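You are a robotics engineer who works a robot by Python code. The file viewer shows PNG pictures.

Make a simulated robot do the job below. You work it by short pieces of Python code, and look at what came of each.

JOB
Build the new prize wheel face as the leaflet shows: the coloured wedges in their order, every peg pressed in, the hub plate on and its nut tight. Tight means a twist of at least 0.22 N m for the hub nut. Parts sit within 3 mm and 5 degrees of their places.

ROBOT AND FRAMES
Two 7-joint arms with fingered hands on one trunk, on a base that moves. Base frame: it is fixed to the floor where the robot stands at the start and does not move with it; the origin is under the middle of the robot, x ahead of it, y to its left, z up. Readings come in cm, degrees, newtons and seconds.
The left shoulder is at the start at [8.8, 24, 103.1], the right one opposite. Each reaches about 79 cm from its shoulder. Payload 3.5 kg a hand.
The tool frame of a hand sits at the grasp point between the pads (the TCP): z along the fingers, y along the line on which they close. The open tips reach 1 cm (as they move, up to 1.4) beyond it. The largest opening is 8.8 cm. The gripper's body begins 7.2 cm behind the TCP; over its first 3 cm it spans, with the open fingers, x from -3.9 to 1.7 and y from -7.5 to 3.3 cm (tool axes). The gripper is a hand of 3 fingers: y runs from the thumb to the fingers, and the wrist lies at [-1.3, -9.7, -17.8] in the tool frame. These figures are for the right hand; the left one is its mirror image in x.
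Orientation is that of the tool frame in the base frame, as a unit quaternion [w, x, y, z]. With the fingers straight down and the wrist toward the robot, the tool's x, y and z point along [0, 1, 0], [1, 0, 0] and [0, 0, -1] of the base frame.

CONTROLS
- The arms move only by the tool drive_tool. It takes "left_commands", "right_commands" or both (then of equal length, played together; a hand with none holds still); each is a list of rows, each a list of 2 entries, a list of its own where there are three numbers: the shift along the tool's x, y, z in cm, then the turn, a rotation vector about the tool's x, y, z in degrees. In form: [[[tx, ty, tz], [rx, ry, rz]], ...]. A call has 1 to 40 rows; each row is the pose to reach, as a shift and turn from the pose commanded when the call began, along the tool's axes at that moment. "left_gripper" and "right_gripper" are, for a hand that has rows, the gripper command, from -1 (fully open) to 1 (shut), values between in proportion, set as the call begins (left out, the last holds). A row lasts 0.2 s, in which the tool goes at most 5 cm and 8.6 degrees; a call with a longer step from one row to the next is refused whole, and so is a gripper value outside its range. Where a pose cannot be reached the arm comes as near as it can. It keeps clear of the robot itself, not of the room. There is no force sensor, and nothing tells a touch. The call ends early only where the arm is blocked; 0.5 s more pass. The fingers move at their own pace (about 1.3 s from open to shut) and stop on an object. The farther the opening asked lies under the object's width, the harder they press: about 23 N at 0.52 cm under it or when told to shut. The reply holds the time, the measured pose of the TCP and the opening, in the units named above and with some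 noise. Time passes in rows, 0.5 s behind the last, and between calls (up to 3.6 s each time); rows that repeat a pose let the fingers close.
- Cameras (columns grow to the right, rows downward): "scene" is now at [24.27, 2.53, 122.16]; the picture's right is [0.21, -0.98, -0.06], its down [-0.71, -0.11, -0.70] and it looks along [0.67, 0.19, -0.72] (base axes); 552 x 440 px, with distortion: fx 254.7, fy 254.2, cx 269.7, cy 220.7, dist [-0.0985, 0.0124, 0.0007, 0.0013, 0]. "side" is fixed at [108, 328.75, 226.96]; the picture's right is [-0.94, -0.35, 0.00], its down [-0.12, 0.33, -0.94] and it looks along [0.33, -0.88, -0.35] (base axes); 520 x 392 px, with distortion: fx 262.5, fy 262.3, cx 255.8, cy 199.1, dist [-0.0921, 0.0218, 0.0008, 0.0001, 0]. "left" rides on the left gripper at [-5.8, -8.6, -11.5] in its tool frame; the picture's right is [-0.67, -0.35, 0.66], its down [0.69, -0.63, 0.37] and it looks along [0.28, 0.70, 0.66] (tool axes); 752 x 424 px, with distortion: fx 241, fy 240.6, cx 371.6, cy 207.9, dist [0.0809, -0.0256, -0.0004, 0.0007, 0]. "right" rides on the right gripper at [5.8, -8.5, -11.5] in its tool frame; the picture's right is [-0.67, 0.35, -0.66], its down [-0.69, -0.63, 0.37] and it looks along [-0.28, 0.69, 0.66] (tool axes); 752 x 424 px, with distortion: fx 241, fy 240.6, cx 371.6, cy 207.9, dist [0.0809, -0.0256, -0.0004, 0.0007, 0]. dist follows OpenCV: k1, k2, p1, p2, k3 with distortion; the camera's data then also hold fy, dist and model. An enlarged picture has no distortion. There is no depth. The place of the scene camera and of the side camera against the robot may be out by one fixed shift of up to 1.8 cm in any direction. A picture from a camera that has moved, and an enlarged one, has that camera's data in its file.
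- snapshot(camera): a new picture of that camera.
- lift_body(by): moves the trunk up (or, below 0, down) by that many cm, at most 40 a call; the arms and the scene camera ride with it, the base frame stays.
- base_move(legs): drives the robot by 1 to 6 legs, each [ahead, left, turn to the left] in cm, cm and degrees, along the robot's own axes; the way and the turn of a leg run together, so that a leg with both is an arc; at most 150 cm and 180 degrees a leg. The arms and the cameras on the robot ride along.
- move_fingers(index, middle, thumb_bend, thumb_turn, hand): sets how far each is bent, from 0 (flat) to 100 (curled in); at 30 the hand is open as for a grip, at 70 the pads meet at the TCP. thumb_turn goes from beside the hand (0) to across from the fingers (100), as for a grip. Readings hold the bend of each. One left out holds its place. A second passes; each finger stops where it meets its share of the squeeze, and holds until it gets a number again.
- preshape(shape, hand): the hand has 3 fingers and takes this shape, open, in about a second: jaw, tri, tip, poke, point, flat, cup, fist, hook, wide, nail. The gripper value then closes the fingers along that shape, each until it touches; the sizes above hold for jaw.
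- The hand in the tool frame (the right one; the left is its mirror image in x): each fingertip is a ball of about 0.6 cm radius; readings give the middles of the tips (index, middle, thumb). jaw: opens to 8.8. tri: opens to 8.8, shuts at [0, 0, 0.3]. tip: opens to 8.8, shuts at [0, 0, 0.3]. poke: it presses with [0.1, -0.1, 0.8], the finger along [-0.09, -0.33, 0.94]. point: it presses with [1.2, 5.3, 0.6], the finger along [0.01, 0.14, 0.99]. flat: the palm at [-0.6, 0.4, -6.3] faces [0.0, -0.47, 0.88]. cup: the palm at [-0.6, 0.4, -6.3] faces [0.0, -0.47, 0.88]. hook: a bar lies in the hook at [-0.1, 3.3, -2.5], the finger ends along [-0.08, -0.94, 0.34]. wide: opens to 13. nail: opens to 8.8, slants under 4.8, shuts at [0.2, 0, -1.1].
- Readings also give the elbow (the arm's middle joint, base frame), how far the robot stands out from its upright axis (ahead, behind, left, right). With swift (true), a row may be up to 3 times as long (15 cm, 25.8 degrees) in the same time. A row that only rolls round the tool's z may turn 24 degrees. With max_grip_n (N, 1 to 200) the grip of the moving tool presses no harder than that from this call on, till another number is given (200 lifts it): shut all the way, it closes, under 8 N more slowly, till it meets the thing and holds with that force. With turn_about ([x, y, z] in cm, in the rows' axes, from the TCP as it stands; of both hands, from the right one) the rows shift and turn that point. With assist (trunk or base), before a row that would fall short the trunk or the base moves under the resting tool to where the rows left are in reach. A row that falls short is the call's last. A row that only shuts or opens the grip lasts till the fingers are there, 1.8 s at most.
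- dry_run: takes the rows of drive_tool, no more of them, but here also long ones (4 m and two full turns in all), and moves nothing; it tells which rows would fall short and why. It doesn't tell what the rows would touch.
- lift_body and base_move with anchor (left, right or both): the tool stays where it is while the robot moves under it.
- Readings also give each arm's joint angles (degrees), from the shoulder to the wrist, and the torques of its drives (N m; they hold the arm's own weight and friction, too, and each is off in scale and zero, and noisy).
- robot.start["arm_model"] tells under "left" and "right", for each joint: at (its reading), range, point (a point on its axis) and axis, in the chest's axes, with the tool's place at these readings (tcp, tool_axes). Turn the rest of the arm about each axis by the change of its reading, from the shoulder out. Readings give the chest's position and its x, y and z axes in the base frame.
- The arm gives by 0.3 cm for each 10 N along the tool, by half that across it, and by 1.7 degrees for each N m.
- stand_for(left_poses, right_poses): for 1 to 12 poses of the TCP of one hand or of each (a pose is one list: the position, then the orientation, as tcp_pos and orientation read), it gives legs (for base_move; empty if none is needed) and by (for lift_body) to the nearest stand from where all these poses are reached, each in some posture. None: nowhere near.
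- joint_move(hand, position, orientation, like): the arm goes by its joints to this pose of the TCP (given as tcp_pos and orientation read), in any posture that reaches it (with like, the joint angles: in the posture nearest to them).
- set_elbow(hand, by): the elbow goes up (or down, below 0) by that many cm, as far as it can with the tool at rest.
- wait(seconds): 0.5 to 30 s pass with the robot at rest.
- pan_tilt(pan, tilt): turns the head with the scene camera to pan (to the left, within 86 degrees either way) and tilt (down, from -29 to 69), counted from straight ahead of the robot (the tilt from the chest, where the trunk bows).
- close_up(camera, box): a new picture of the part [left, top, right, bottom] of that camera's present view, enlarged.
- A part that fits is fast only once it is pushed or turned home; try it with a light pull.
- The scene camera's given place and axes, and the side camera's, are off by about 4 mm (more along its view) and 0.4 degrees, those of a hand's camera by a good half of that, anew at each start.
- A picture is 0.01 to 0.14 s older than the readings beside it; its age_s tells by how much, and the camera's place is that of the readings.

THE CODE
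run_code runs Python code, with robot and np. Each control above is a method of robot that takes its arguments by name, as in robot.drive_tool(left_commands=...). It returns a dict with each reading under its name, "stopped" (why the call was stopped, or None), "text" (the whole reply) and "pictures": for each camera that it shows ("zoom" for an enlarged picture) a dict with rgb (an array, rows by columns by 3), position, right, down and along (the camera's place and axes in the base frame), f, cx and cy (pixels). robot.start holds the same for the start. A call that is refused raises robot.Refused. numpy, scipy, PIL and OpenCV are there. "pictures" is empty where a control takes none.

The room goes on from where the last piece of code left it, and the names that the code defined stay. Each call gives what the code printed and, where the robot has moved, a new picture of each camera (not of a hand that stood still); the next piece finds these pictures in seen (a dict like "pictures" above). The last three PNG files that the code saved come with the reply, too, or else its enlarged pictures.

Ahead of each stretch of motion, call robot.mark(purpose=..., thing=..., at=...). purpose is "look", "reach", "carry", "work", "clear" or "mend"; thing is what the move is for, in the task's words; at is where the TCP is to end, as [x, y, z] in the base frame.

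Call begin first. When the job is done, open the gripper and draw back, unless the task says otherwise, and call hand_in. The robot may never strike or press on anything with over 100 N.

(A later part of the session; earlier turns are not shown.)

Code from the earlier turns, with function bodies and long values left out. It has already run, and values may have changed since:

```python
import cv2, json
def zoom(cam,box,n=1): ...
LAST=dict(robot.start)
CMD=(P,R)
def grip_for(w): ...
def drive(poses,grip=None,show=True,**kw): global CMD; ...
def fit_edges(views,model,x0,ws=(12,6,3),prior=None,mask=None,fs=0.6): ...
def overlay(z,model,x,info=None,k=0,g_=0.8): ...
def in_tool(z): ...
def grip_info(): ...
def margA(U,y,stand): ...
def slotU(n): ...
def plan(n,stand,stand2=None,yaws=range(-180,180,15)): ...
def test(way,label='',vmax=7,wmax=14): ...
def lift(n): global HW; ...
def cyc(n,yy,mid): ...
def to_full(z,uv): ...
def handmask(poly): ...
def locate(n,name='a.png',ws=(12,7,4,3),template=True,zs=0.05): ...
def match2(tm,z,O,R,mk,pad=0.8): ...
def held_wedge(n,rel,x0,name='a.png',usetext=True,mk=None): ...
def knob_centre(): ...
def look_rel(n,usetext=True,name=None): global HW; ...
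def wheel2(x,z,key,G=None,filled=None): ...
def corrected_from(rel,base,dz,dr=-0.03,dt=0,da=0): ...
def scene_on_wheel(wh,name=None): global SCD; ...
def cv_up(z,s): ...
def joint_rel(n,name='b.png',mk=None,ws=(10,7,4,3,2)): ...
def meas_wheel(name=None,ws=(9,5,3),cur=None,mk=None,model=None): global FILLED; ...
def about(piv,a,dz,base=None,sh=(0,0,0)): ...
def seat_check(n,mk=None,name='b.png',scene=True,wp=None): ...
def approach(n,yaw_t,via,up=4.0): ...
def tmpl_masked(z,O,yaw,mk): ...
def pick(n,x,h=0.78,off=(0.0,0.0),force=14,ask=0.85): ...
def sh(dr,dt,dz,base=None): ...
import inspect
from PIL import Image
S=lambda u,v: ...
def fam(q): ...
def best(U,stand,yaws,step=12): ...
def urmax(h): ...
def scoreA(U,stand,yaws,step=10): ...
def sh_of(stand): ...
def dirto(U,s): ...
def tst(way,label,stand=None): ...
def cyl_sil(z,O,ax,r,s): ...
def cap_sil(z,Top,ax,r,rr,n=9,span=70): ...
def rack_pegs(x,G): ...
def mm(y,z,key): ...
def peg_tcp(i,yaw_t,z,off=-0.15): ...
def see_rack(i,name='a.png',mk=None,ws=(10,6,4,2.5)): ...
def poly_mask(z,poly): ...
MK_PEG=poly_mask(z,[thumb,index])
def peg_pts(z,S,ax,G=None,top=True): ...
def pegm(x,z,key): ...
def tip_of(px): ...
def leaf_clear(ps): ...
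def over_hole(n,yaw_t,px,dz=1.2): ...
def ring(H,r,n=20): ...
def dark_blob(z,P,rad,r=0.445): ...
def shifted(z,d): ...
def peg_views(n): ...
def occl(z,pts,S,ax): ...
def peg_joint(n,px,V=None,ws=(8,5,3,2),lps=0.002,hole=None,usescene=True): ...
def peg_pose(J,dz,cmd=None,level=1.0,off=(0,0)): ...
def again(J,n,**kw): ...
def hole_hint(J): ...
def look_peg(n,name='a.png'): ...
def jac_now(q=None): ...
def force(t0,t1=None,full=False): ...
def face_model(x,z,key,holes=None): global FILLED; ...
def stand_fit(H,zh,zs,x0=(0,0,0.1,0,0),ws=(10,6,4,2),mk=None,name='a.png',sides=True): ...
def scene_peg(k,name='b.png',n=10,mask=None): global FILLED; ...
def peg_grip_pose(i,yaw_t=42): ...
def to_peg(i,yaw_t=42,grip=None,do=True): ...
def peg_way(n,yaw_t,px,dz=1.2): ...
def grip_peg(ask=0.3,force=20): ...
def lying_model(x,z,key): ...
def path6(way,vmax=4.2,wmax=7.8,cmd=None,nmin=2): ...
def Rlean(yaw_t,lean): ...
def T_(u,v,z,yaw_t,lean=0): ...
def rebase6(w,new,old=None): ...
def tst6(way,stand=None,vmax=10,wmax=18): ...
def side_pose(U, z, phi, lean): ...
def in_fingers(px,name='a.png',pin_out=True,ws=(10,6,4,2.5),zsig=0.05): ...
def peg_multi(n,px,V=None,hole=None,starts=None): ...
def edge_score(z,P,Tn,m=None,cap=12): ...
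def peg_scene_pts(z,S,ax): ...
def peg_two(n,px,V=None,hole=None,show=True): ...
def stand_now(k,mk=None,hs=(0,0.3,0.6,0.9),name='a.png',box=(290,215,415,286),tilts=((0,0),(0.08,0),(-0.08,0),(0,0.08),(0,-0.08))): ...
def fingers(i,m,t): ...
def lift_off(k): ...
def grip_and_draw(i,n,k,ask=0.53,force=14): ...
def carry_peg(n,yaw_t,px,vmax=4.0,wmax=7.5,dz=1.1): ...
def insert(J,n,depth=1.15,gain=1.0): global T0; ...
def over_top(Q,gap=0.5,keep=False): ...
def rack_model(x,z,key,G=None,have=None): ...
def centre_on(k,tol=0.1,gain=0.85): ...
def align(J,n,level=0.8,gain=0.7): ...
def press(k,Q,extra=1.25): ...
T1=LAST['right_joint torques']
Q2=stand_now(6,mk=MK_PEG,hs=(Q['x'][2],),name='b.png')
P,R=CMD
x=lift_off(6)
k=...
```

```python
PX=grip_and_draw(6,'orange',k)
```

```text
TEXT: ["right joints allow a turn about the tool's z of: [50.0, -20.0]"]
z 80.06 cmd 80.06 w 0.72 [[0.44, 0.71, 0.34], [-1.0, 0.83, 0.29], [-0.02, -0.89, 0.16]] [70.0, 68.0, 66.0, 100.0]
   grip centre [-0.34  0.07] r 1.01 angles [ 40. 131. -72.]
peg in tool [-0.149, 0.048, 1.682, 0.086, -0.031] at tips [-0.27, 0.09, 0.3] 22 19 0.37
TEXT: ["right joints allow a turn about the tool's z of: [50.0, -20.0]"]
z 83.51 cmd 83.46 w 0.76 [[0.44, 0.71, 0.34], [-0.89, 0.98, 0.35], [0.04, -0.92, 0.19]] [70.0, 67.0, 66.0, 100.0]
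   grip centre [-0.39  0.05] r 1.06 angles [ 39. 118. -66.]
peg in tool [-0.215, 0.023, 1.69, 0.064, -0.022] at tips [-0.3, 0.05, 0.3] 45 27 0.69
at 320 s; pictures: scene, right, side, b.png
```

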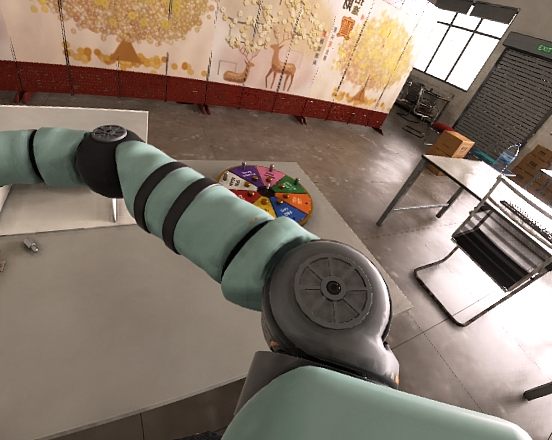

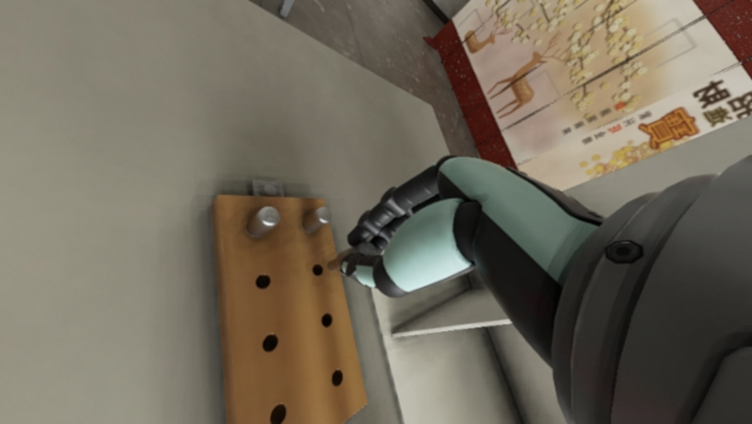

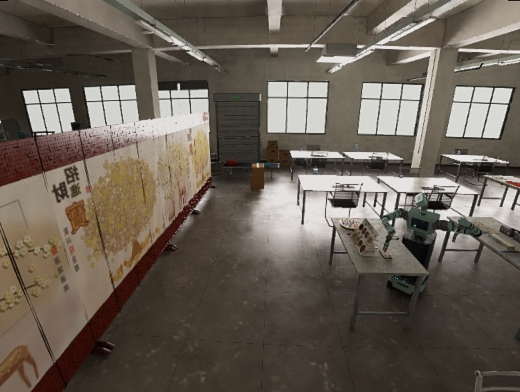

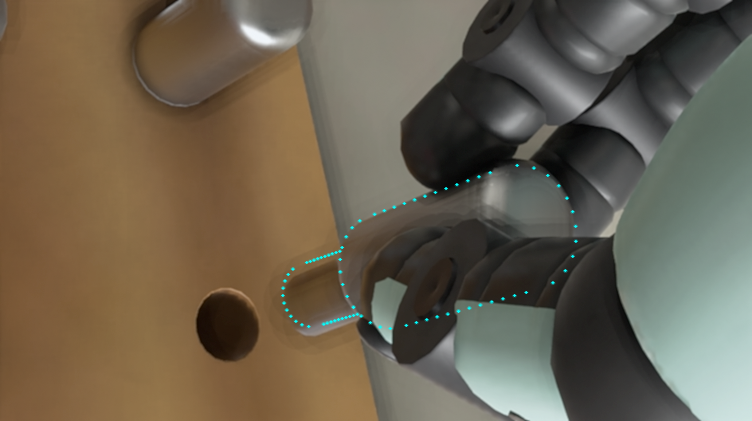

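```python
def in_fingers2(px,name='b.png'):
    zt=in_tool(zoom('right',(280,215,405,286),6)); px=np.array(px,float); res=[]
    def model(x,z,key): return (*peg_pts(z,x[:3],np.array([x[3],x[4],1.0])),None)
    for tx in (-0.06,0,0.06):
        for ty in (-0.1,-0.04,0.03):
            x0=np.r_[-0.2+1.4*tx,0.05+1.4*ty,px[2],tx,ty]
            x,info=fit_edges([zt],model,x0,ws=(7,4,2.5),mask=MK_PEG,prior=lambda y:np.r_[(y[:2]-y[3:]*(y[2]-0.3)-[-0.2,0.05])/0.2,(y[2]-px[2])/0.06,y[3:]/0.3])
            res.append((edge_score(zt,*model(x,zt,None)[:2],MK_PEG)+0.3*info['inl'],x,info))
    res.sort(key=lambda r:-r[0]); _,x,info=res[0]; ax=np.array([x[3],x[4],1.0])
    print('peg in tool',x.round(3).tolist(),'at tips',(x[:3]-ax*(x[2]-0.3)).round(2).tolist(),info['n'],info['inl'],round(info['rms'],2))
    if name: Image.fromarray(cv2.resize(overlay(zt,model,x)[60:380,230:680],None,fx=2,fy=2,interpolation=cv2.INTER_CUBIC)).save(name)
    return x
PX=in_fingers2([-0.2,0,1.67,0,0])
```

```text
peg in tool [-0.209, -0.043, 1.65, 0.025, -0.055] at tips [-0.24, 0.03, 0.3] 56 52 0.35
at 320 s; pictures: b.png
```

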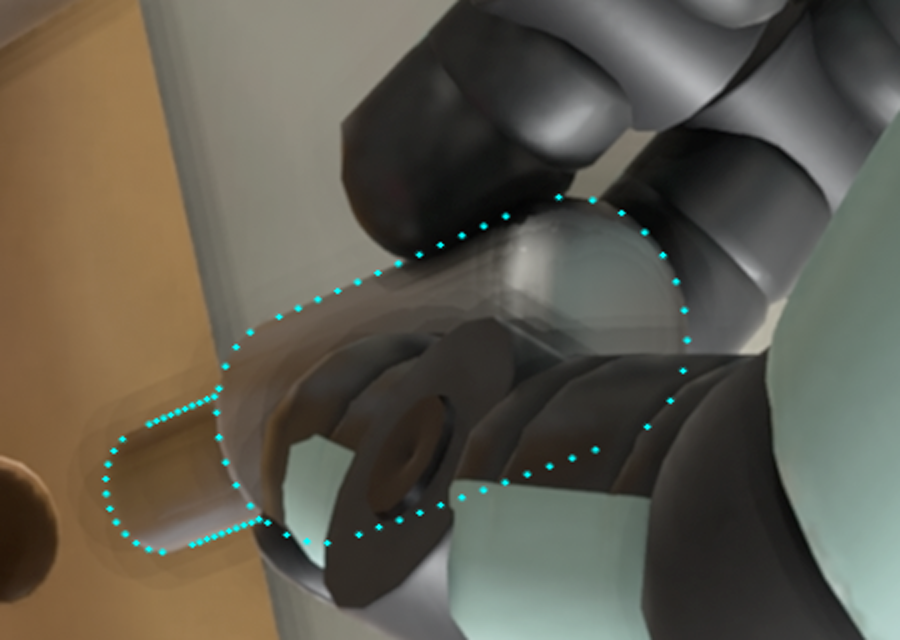

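```python
HCOR=np.array([-0.02,0.05,0]); pxh=PX.copy(); pxh[3:]*=0.6
carry_peg('orange',-62,pxh)
J=peg_two('orange',PX)
```

```text
24 every row is in reach {'tcp': 4.4, 'cam': 7.8, 'wrist': 9.5, 'body': 2.8}
TEXT: ["right joints allow a turn about the tool's z of: [90.0, -50.0]"]
z 83.37 cmd 83.44 w 0.56 [[0.44, 0.71, 0.34], [-1.08, 0.89, 0.3], [0.04, -0.92, 0.19]] [70.0, 67.0, 67.0, 100.0]
[92.3, 136.9, -118.3, 89.7, -128.1, 63.1, -103.9]
hand only [(31.1, [-0.31, -0.03, 1.8, 0.02, -0.06]), (31.0, [-0.31, -0.03, 1.81, 0.02, -0.06]), (31.0, [-0.31, -0.03, 1.81, 0.02, -0.06])]
scene [(32.7, -0.2, 0.0), (32.7, -0.3, 0.1), (32.5, -0.35, 0.1)]
peg in tool [-0.312, -0.031, 1.801, 0.019, -0.059] lp 1.50 hole [94.7, -19.47, 79.04] scene d [-0.59, -0.17, 0.49] 132 130 0.39
   tip-hole [-0.039, 0.021, 1.035] in tool axes [-0.025, -0.009, -1.035] tilt deg [-0.8, 1.2]
at 326 s; pictures: scene, right, side, a.png
```

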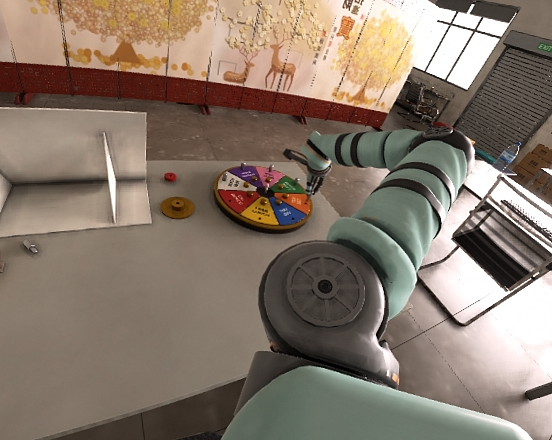

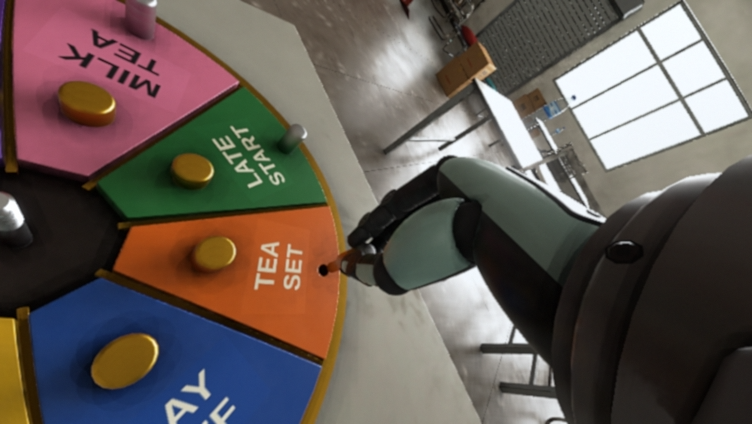

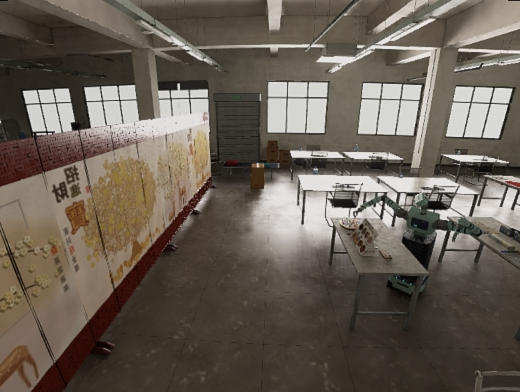

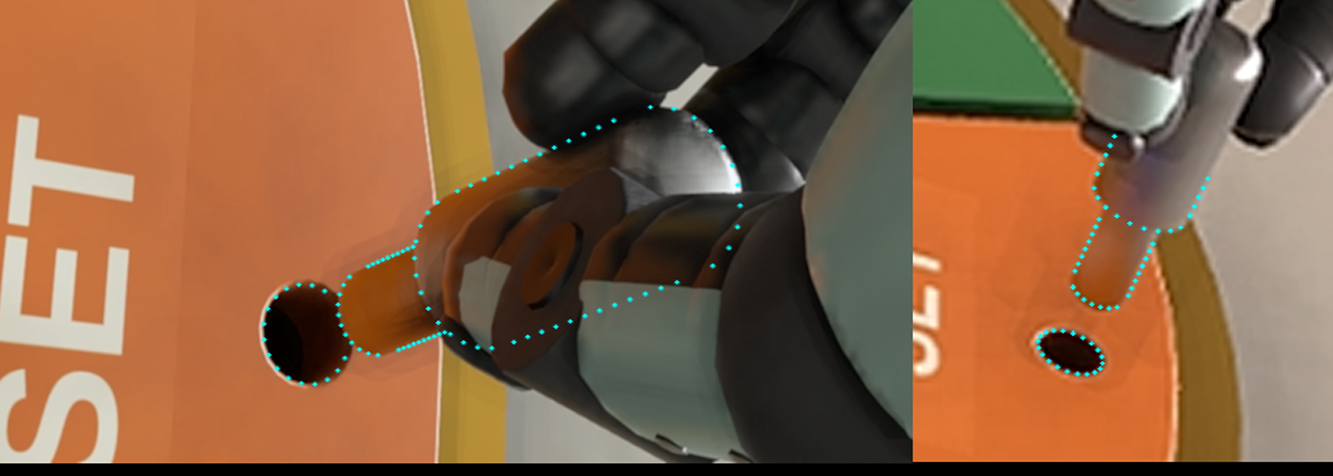

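```python
J2=align(J,'orange',level=0.6,gain=1.0)
```

```text
every row is in reach
TEXT: ["right joints allow a turn about the tool's z of: [90.0, -40.0]"]
z 82.57 cmd 82.62 w 0.64 [[0.44, 0.71, 0.34], [-1.02, 0.91, 0.5], [-0.08, -1.11, 0.19]] [70.0, 67.0, 66.0, 100.0]
hand only [(33.0, [-0.27, 0.01, 1.85, 0.04, -0.03]), (33.0, [-0.27, 0.01, 1.85, 0.04, -0.03]), (33.0, [-0.27, 0.01, 1.85, 0.04, -0.03])]
scene [(32.3, -0.25, 0.1), (32.3, -0.15, 0.0), (31.8, -0.3, 0.1)]
peg in tool [-0.253, -0.016, 1.811, 0.044, -0.028] lp 1.50 hole [94.71, -19.56, 79.07] scene d [-0.15, -0.49, 0.19] 125 112 0.46
   tip-hole [0.087, 0.034, 0.158] in tool axes [0.081, 0.046, -0.158] tilt deg [1.7, 0.1]
at 327 s; pictures: scene, right, side, a.png
```

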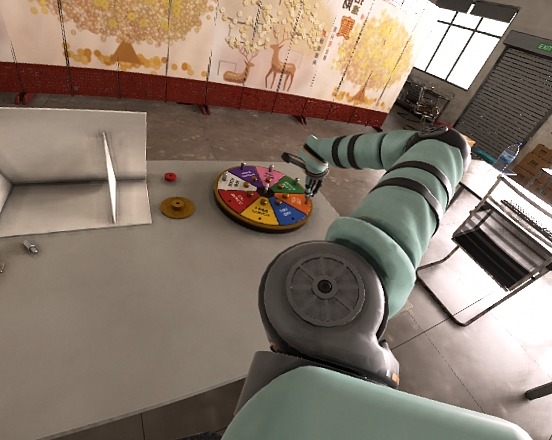

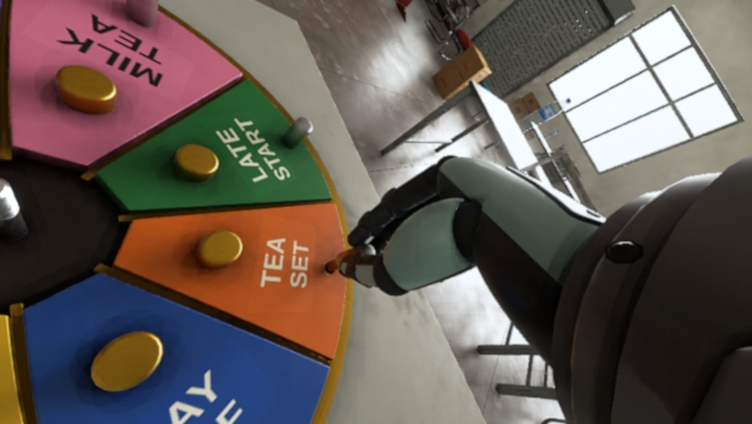

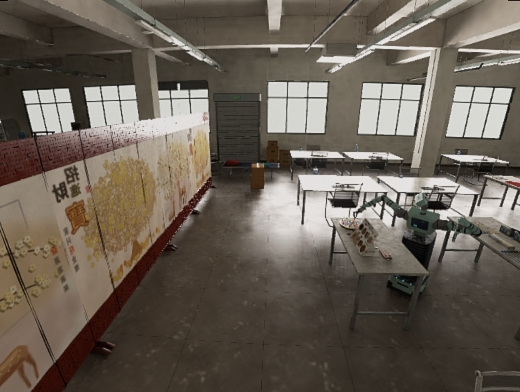

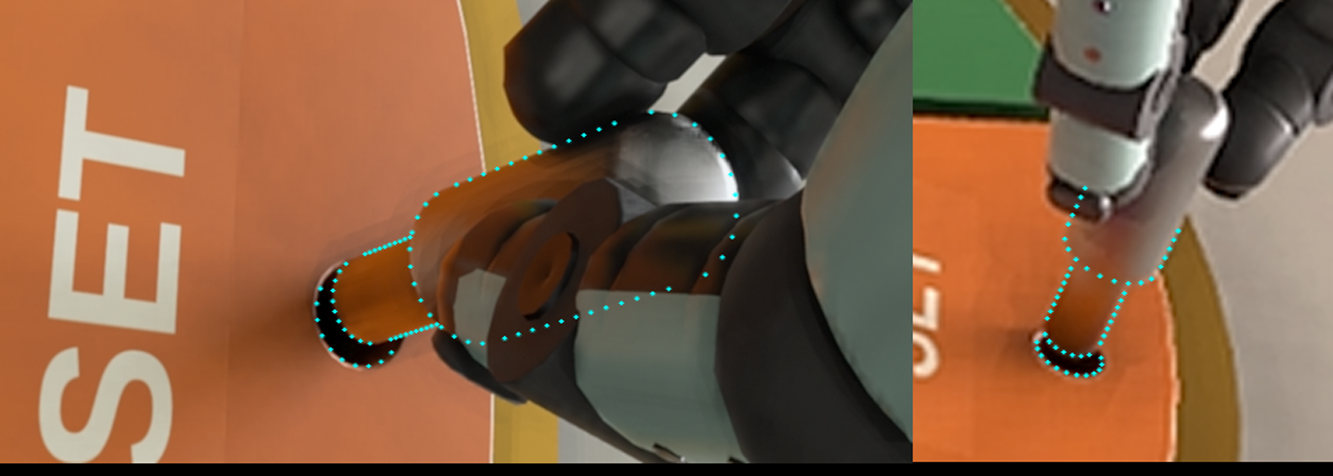

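```python
insert(J2,'orange',gain=1.0)
```

```text
TEXT: ["right joints allow a turn about the tool's z of: [90.0, -40.0]"]
z 81.53 cmd 81.31 w 0.7 [[0.51, 0.81, 0.21], [-0.93, 0.81, 0.31], [-0.08, -1.11, 0.19]] [69.0, 68.0, 66.0, 100.0]
force [-0.63  0.79  5.36]
at 328 s; pictures: scene, right, side, a.png
```

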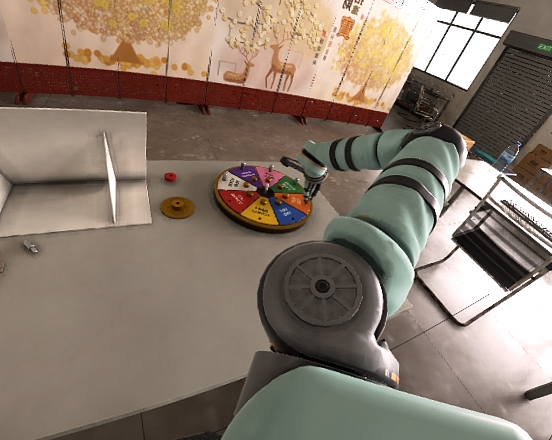

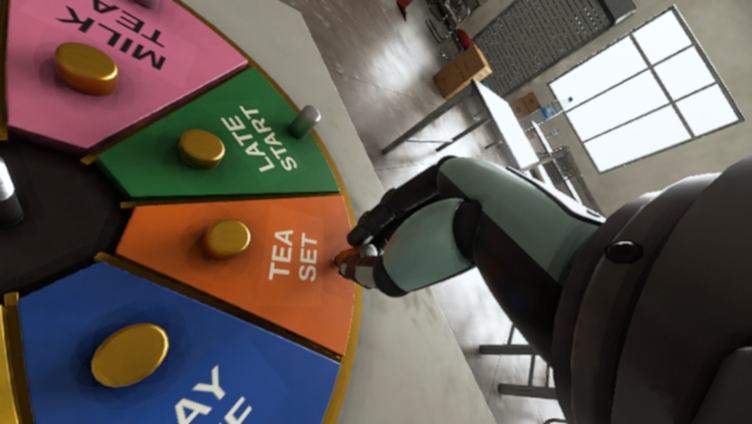

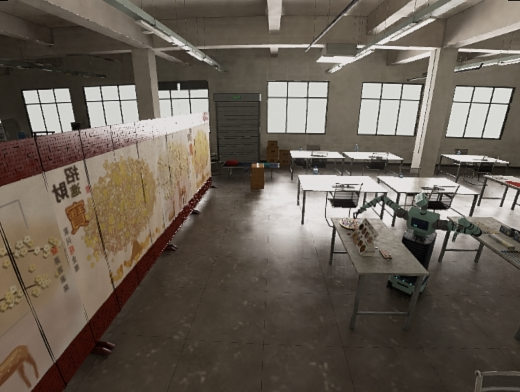

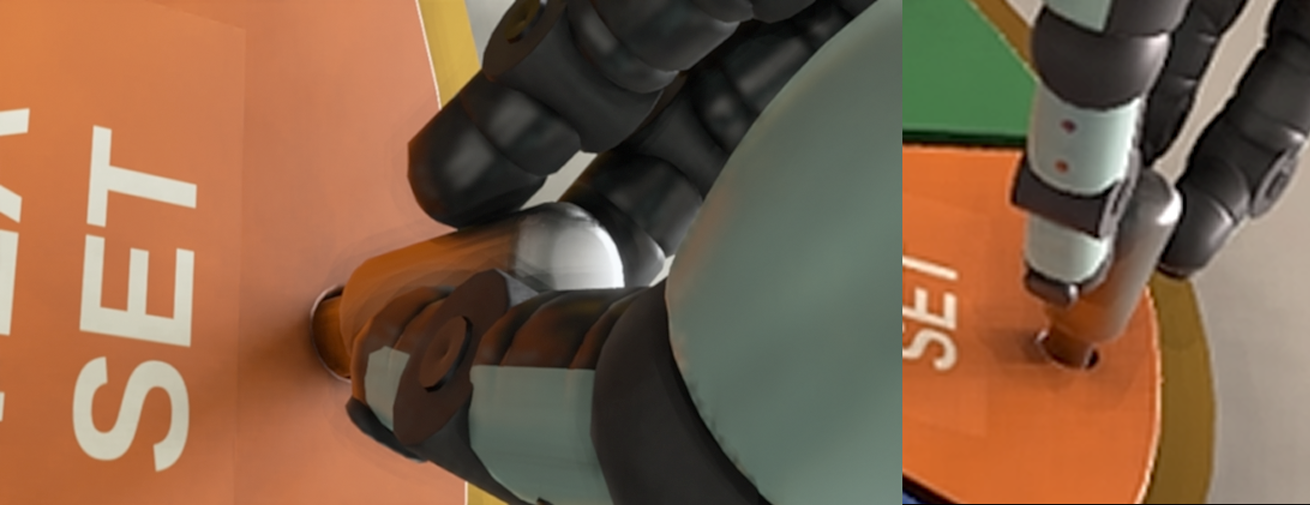

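```python
PEGGED=[0,1,7,6,5]
def ready_press(k):
    global T1
    drive([CMD],grip=grip_for(2.0),show=False); grip_info()
    Q=stand_now(k,hs=(0.5,0.8))
    if Q['x'][2]>0.95 or np.hypot(*Q['x'][3:])>0.11: print('not in far enough'); return Q,False
    Qm=dict(Q); Qm['top']=Q['top']+0.3*np.r_[(Q['H']-Q['top'])[:2],0]
    over_top(Qm); T1=LAST['right_joint torques']
    return stand_now(k,mk=MK_PEG,hs=(Q['x'][2],),name='b.png'),True
Q2,ok=ready_press(5)
```

```text
TEXT: ["right joints allow a turn about the tool's z of: [90.0, -40.0]"]
z 81.32 cmd 81.31 w 2.13 [[0.48, 1.57, 0.31], [-0.91, 1.59, 0.23], [-0.02, -1.71, 0.21]] [61.0, 61.0, 60.0, 100.0]
wheel [97.601, -6.335, 32.208, 78.457] 59 54 0.27 [54, 54, 54, 54, 54, 54, 54, 54, 53, 53, 36]
scene on wheel [ 0.26  0.43 -0.39  0.04  0.06 -0.  ] 152 146 0.29
[(64.5, [-0.13, 0.04, 0.73, 0.09, -0.01]), (53.4, [-0.13, 0.09, 0.65, 0.08, 0.03]), (44.7, [0.11, -0.12, 0.57, 0.08, -0.02])]
shoulder-hole [-0.128, 0.038, 0.735] tilt [5.0, -0.8] 63 53 0.51
top in tool [-0.36 -0.1  -1.16] axis in tool [0.07 0.02 1.  ]
every row is in reach
TEXT: ["right joints allow a turn about the tool's z of: [90.0, -40.0]"]
TEXT: ["right joints allow a turn about the tool's z of: [90.0, -40.0]"]
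z 83.73 cmd 83.7 w 0.0 [[0.46, 0.22, 0.26], [-0.94, 0.18, 0.3], [0.02, -0.63, 0.15]] [70.0, 71.0, 70.0, 100.0]
wheel [97.784, -6.253, 32.208, 78.392] 82 78 0.26 [78, 78, 78, 78, 78, 78, 78, 78, 71, 71, 66]
scene on wheel [ 0.09  0.35 -0.33  0.04  0.06 -0.  ] 157 153 0.25
[(67.2, [-0.13, 0.03, 0.73, 0.09, -0.02]), (49.1, [-0.16, 0.02, 0.67, -0.08, 0.05]), (48.4, [-0.17, 0.03, 0.67, -0.08, 0.05])]
shoulder-hole [-0.134, 0.026, 0.729] tilt [5.4, -1.5] 86 77 0.51
top in tool [-0.16 -0.1   1.22] axis in tool [0.05 0.08 1.  ]
at 331 s; pictures: scene, right, side, a.png, b.png
```

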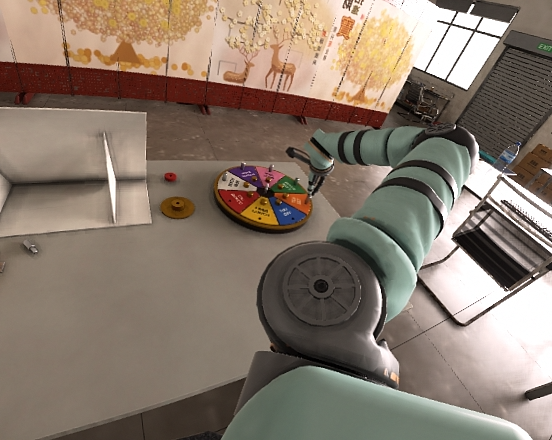

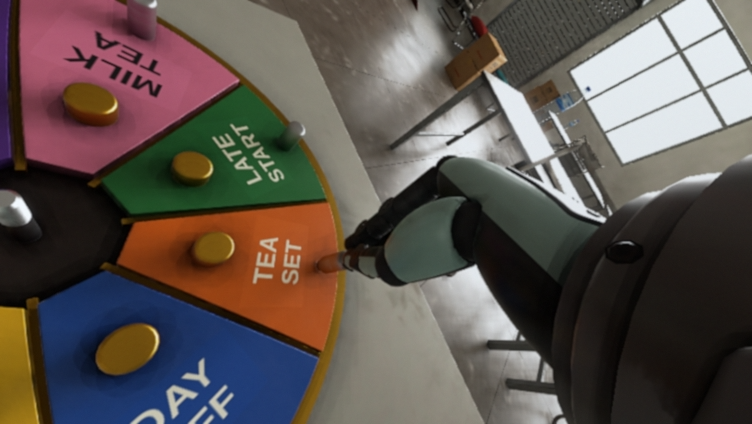

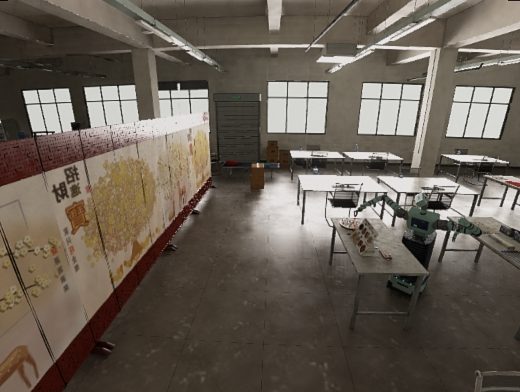

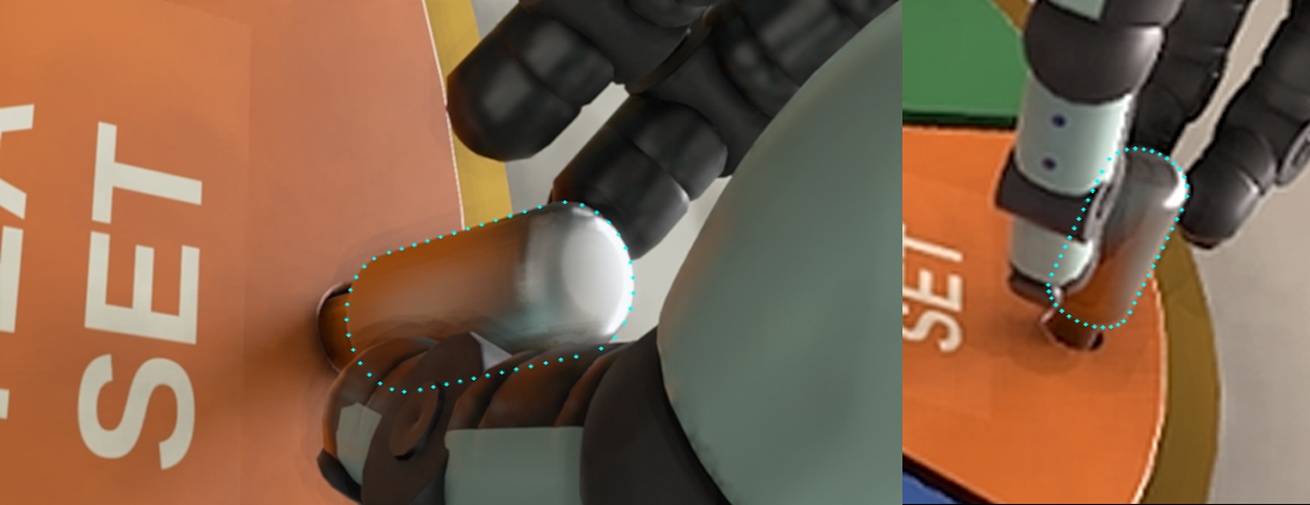

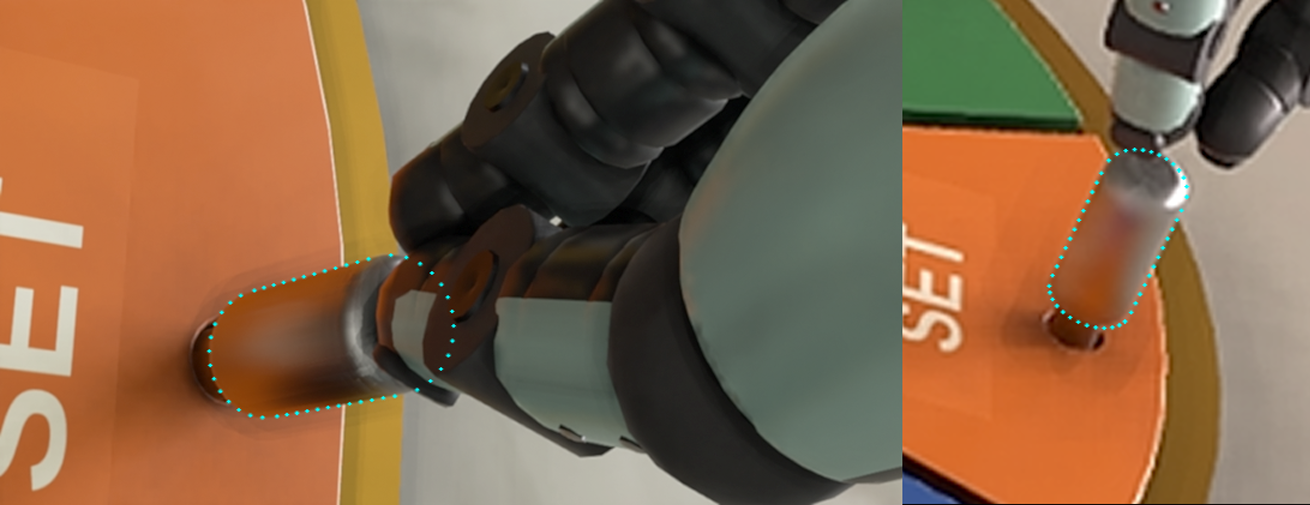

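```python
x,F=press(5,Q2,extra=1.1); look_peg('orange')
```

```text
TEXT: ["right joints allow a turn about the tool's z of: [90.0, -40.0]"]
z 82.13 cmd 81.41 w 0.0 [[0.5, -0.23, 0.21], [-0.79, -0.03, 0.17], [-0.09, 0.0, 0.08]] [72.0, 72.0, 75.0, 100.0]
force [ 2.38  0.68 21.08]
scene on wheel [ 0.1   0.39 -0.31  0.04  0.06 -0.  ] 157 152 0.26
scene peg orange side 0.011 height -0.060 lean -0.4 47 43 0.35
at 333 s; pictures: scene, right, side, c.png, a.png
```

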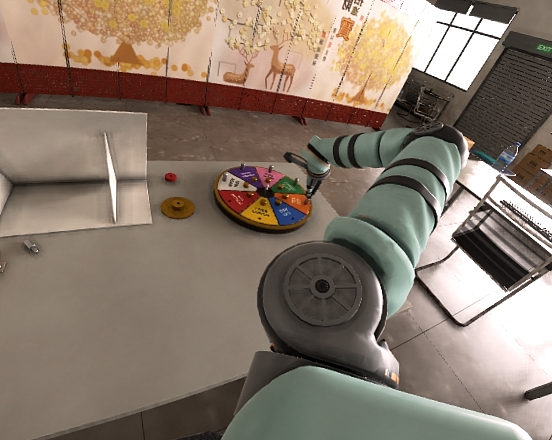

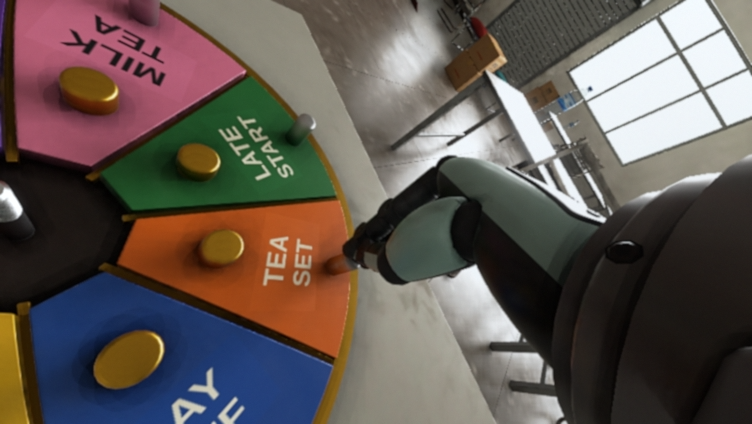

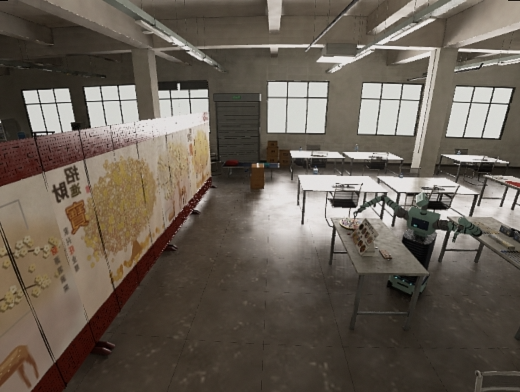

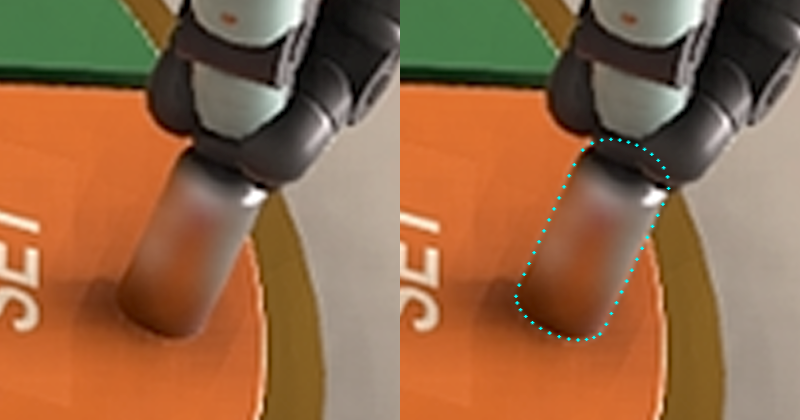

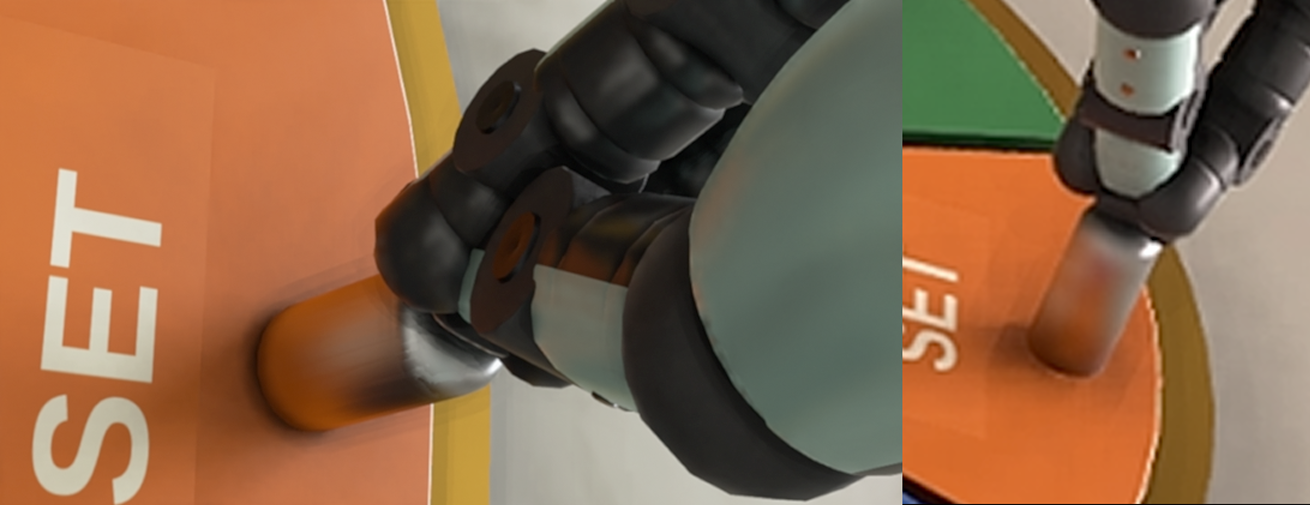

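```python
PG=np.array([-0.05,0.05,-1.0])
x=lift_off(5)
if abs(x[1])<0.08:
    k=to_peg(3,grip=grip_for(2.7))
```

```text
TEXT: ["right joints allow a turn about the tool's z of: [90.0, -40.0]"]
scene on wheel [ 0.11  0.38 -0.31  0.04  0.06 -0.  ] 157 152 0.21
scene peg orange side 0.001 height -0.029 lean -0.7 50 49 0.26
26 every row is in reach {'tcp': 6.6, 'cam': 7.9, 'wrist': 13.0, 'body': 6.1}
TEXT: ["right joints allow a turn about the tool's z of: [40.0, -20.0]"]
z 79.99 cmd 80.01 w 2.53 [[0.54, 1.89, 0.36], [-0.92, 1.88, 0.3], [-0.04, -1.94, 0.29]] [58.0, 58.0, 59.0, 100.0]
[97.4, 30.1, -77.4, 53.7, -140.6, 69.5, -142.0]
rack [61.07 59.1  16.91 78.18] 99 89 0.45 peg top in tool [-0.1   0.09 -0.93] tool tilt [-0.18 -0.12  0.  ]
at 341 s; pictures: scene, right, side, c.png, a.png
```

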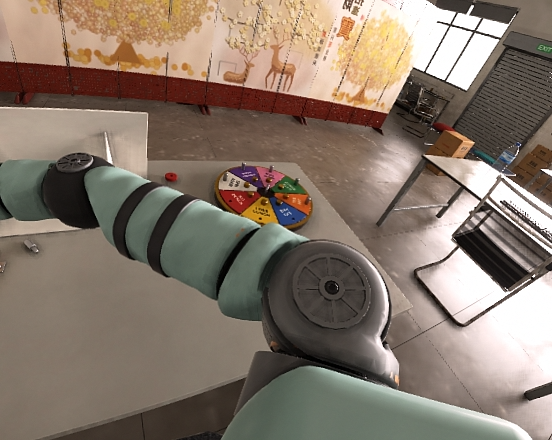

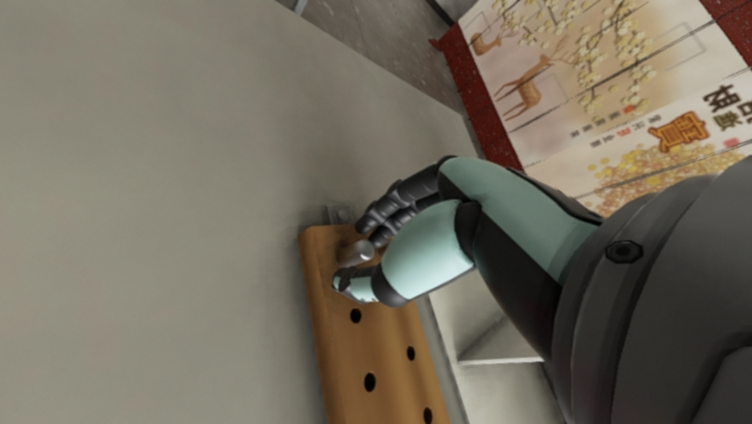

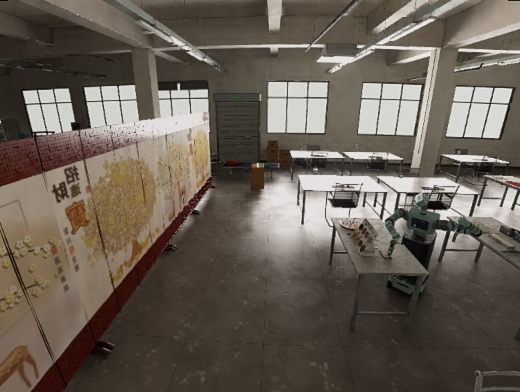

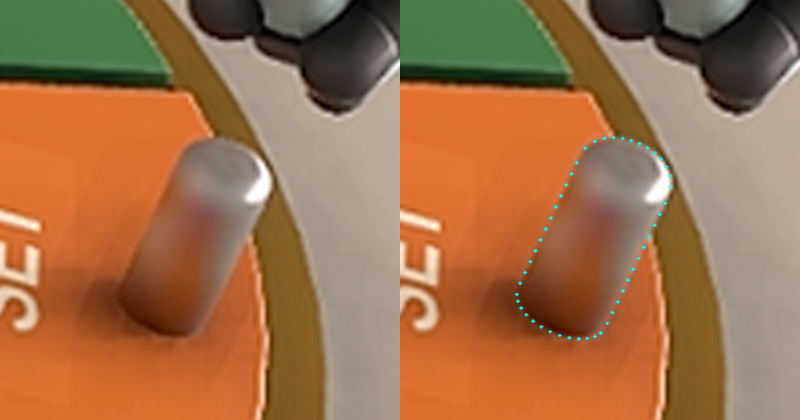

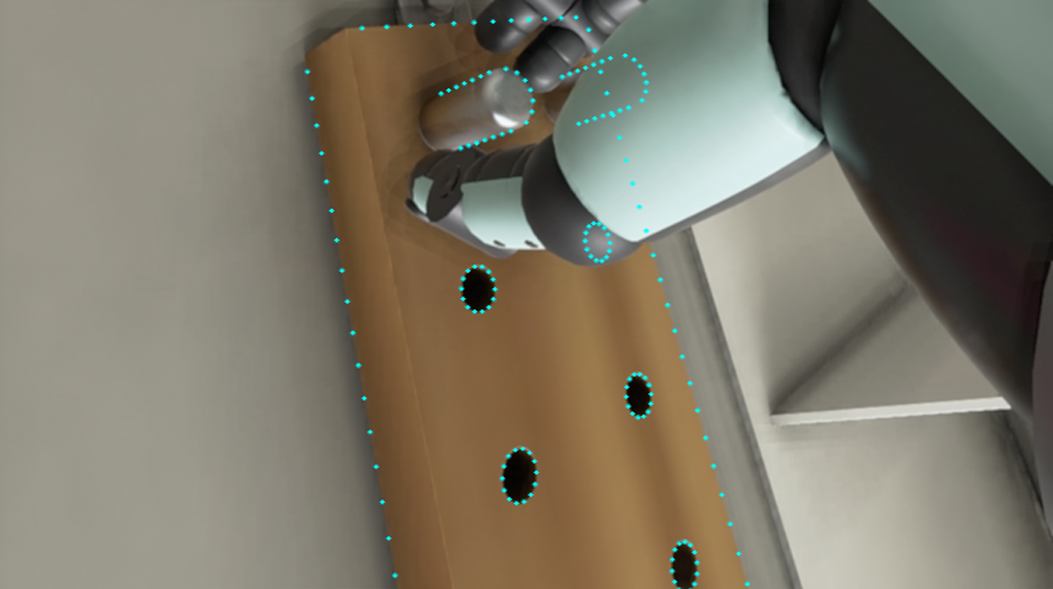

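```python
PX=grip_and_draw(3,'blue',k); PX=in_fingers2([0,0,k[2]+2.6,0,0])
```

```text
TEXT: ["right joints allow a turn about the tool's z of: [40.0, -20.0]"]
z 79.84 cmd 80.01 w 0.77 [[0.46, 0.82, 0.24], [-0.92, 0.87, 0.27], [-0.08, -0.91, 0.14]] [68.0, 69.0, 66.0, 100.0]
   grip centre [-0.26  0.09] r 1.02 angles [ 45. 131. -80.]
peg in tool [-0.01, -0.003, 1.449, 0.02, -0.036] at tips [-0.03, 0.04, 0.3] 24 22 0.16
TEXT: ["right joints allow a turn about the tool's z of: [40.0, -20.0]"]
z 83.34 cmd 83.41 w 0.64 [[0.47, 0.87, 0.44], [-0.92, 0.87, 0.27], [0.04, -0.98, 0.24]] [67.0, 69.0, 67.0, 100.0]
   grip centre [-0.22  0.06] r 1.07 angles [ 49. 131. -76.]
peg in tool [-0.056, -0.026, 1.484, -0.005, -0.038] at tips [-0.05, 0.02, 0.3] 47 42 0.34
peg in tool [-0.072, 0.0, 1.523, -0.005, -0.043] at tips [-0.07, 0.05, 0.3] 50 42 0.4
at 344 s; pictures: scene, right, side, b.png
```

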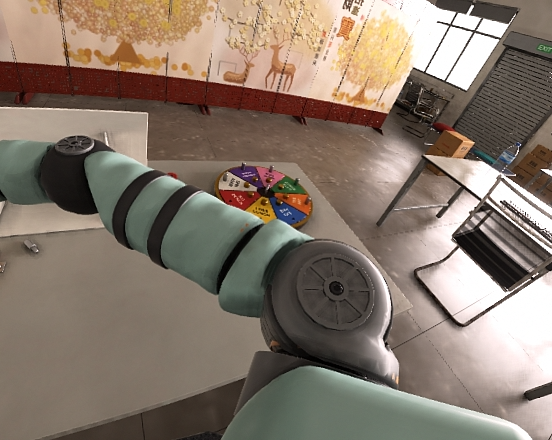

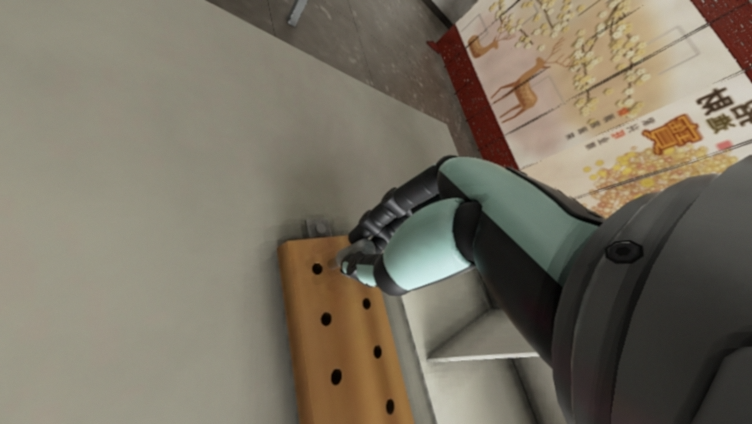

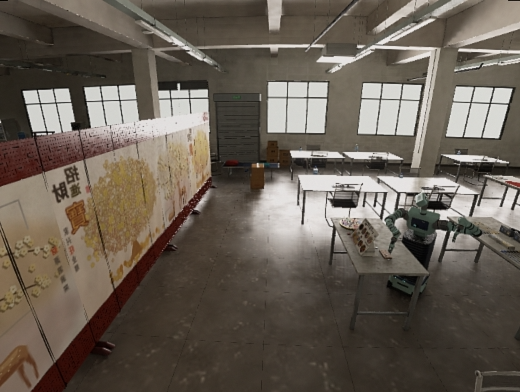

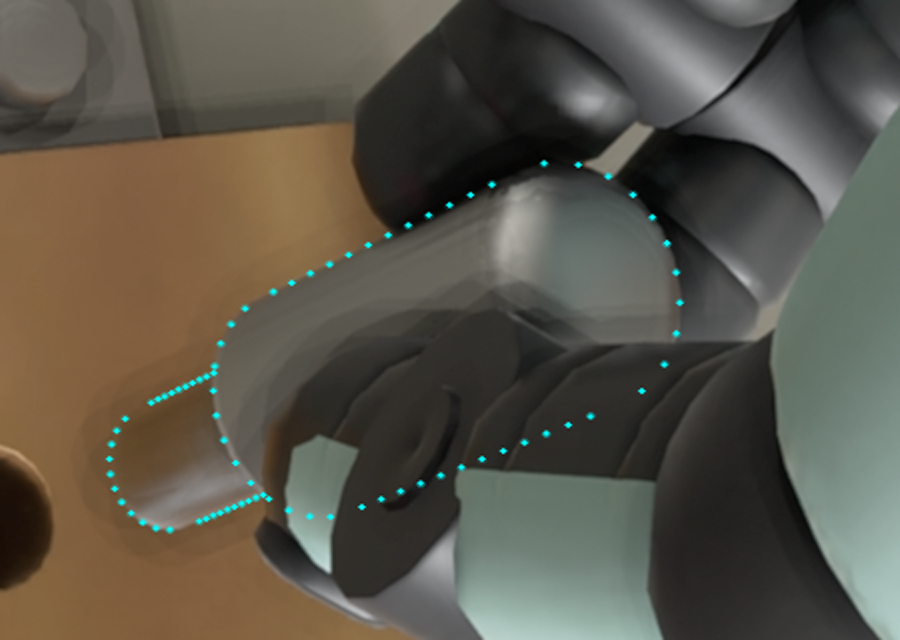

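```python
HCOR=np.array([0.0,0.0,0]); pxh=PX.copy(); pxh[3:]*=0.6
carry_peg('blue',-72,pxh)
J=peg_two('blue',PX)
```

```text
23 every row is in reach {'tcp': 6.3, 'cam': 7.9, 'wrist': 13.0, 'body': 5.9}
TEXT: ["right joints allow a turn about the tool's z of: [360.0, -220.0]"]
z 83.17 cmd 83.31 w 0.64 [[0.47, 0.86, 0.35], [-0.9, 0.7, 0.32], [-0.08, -1.11, 0.28]] [68.0, 69.0, 66.0, 100.0]
[80.1, 140.7, -106.7, 114.4, -136.3, 78.6, -82.1]
code129:4: RuntimeWarning: invalid value encountered in sqrt
  ca=r/d; sa=np.sqrt(1-ca*ca); s=np.asarray(s,float)[:,None]
hand only [(31.6, [-0.16, 0.03, 1.63, -0.02, -0.0]), (31.5, [-0.16, 0.03, 1.63, -0.02, -0.0]), (31.5, [-0.16, 0.03, 1.63, -0.02, -0.0])]
scene [(32.2, -0.15, -0.1), (31.9, -0.1, -0.2), (31.6, -0.2, -0.1)]
peg in tool [-0.14, -0.005, 1.574, -0.02, 0.0] lp 1.50 hole [86.42, -13.44, 79.03] scene d [-0.24, -0.3, 0.29] 127 119 0.41
   tip-hole [-0.038, -0.212, 1.113] in tool axes [-0.151, 0.178, -1.11] tilt deg [0.2, -1.8]
at 350 s; pictures: scene, right, side, a.png
```

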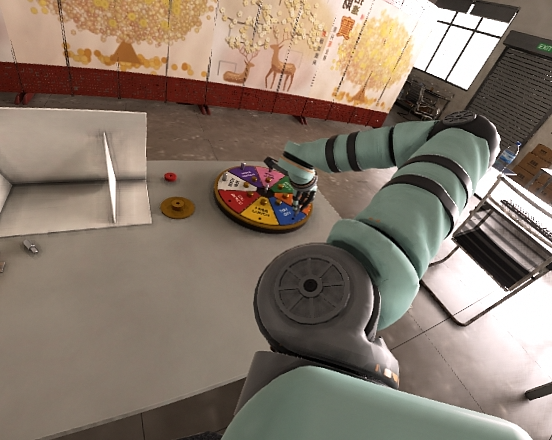

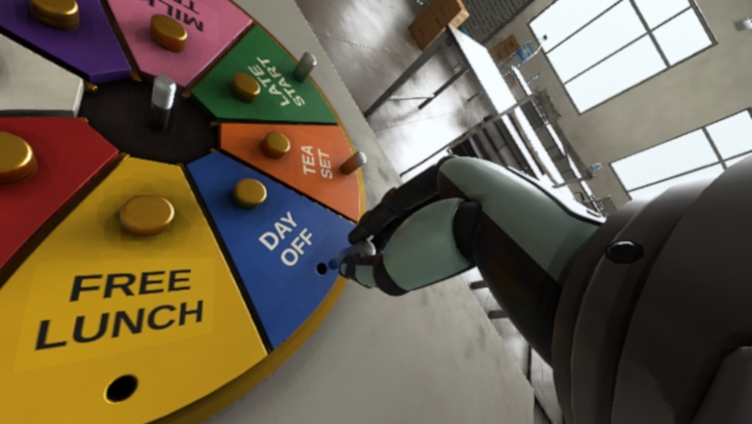

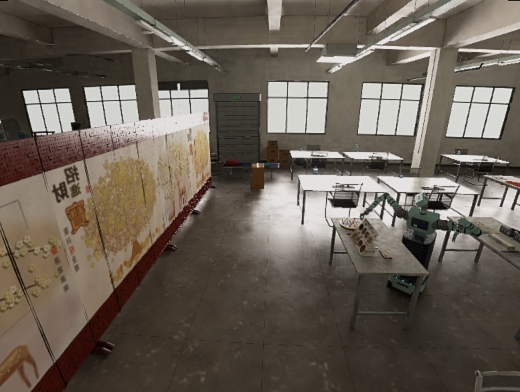

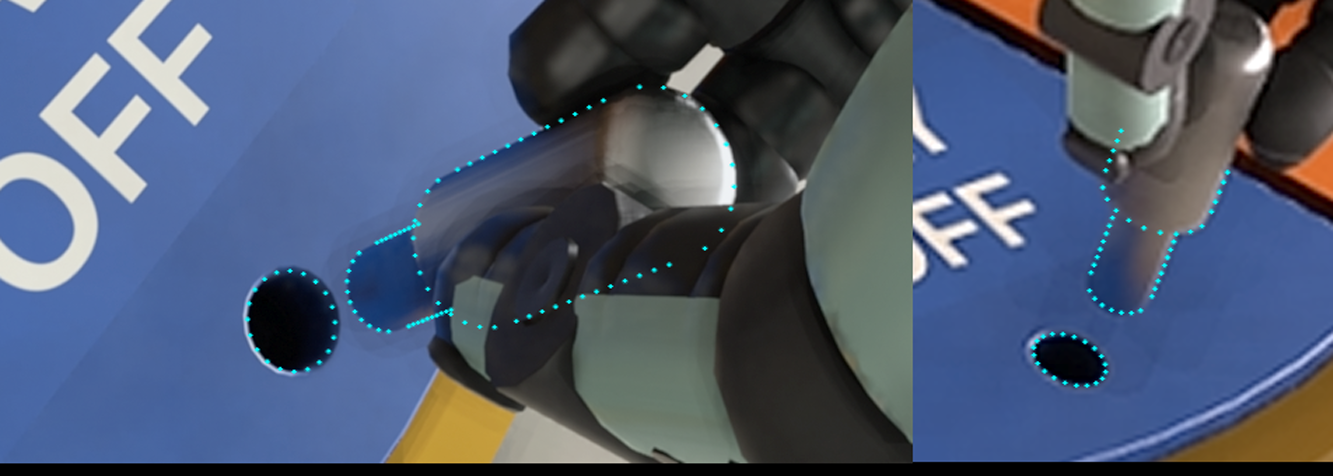

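```python
import warnings; warnings.filterwarnings('ignore')
J2=align(J,'blue',level=0.8,gain=0.85)
```

```text
every row is in reach
TEXT: ["right joints allow a turn about the tool's z of: [360.0, -220.0]"]
z 82.4 cmd 82.42 w 0.61 [[0.47, 0.86, 0.35], [-1.0, 0.72, 0.33], [0.04, -0.99, 0.19]] [68.0, 69.0, 67.0, 100.0]
hand only [(32.9, [-0.15, 0.01, 1.55, -0.01, -0.04]), (32.9, [-0.15, 0.01, 1.55, -0.01, -0.04]), (27.4, [-0.18, 0.05, 1.75, 0.03, -0.12])]
scene [(30.6, 0.1, -0.1), (29.7, -0.0, 0.0), (29.5, -0.05, 0.0)]
peg in tool [-0.15, 0.005, 1.545, -0.012, -0.036] lp 1.50 hole [86.25, -13.47, 79.17] scene d [-0.08, -0.49, 0.16] 116 107 0.38
   tip-hole [-0.089, 0.032, 0.226] in tool axes [-0.05, -0.078, -0.227] tilt deg [-1.1, 1.5]
at 351 s; pictures: scene, right, side, a.png
```

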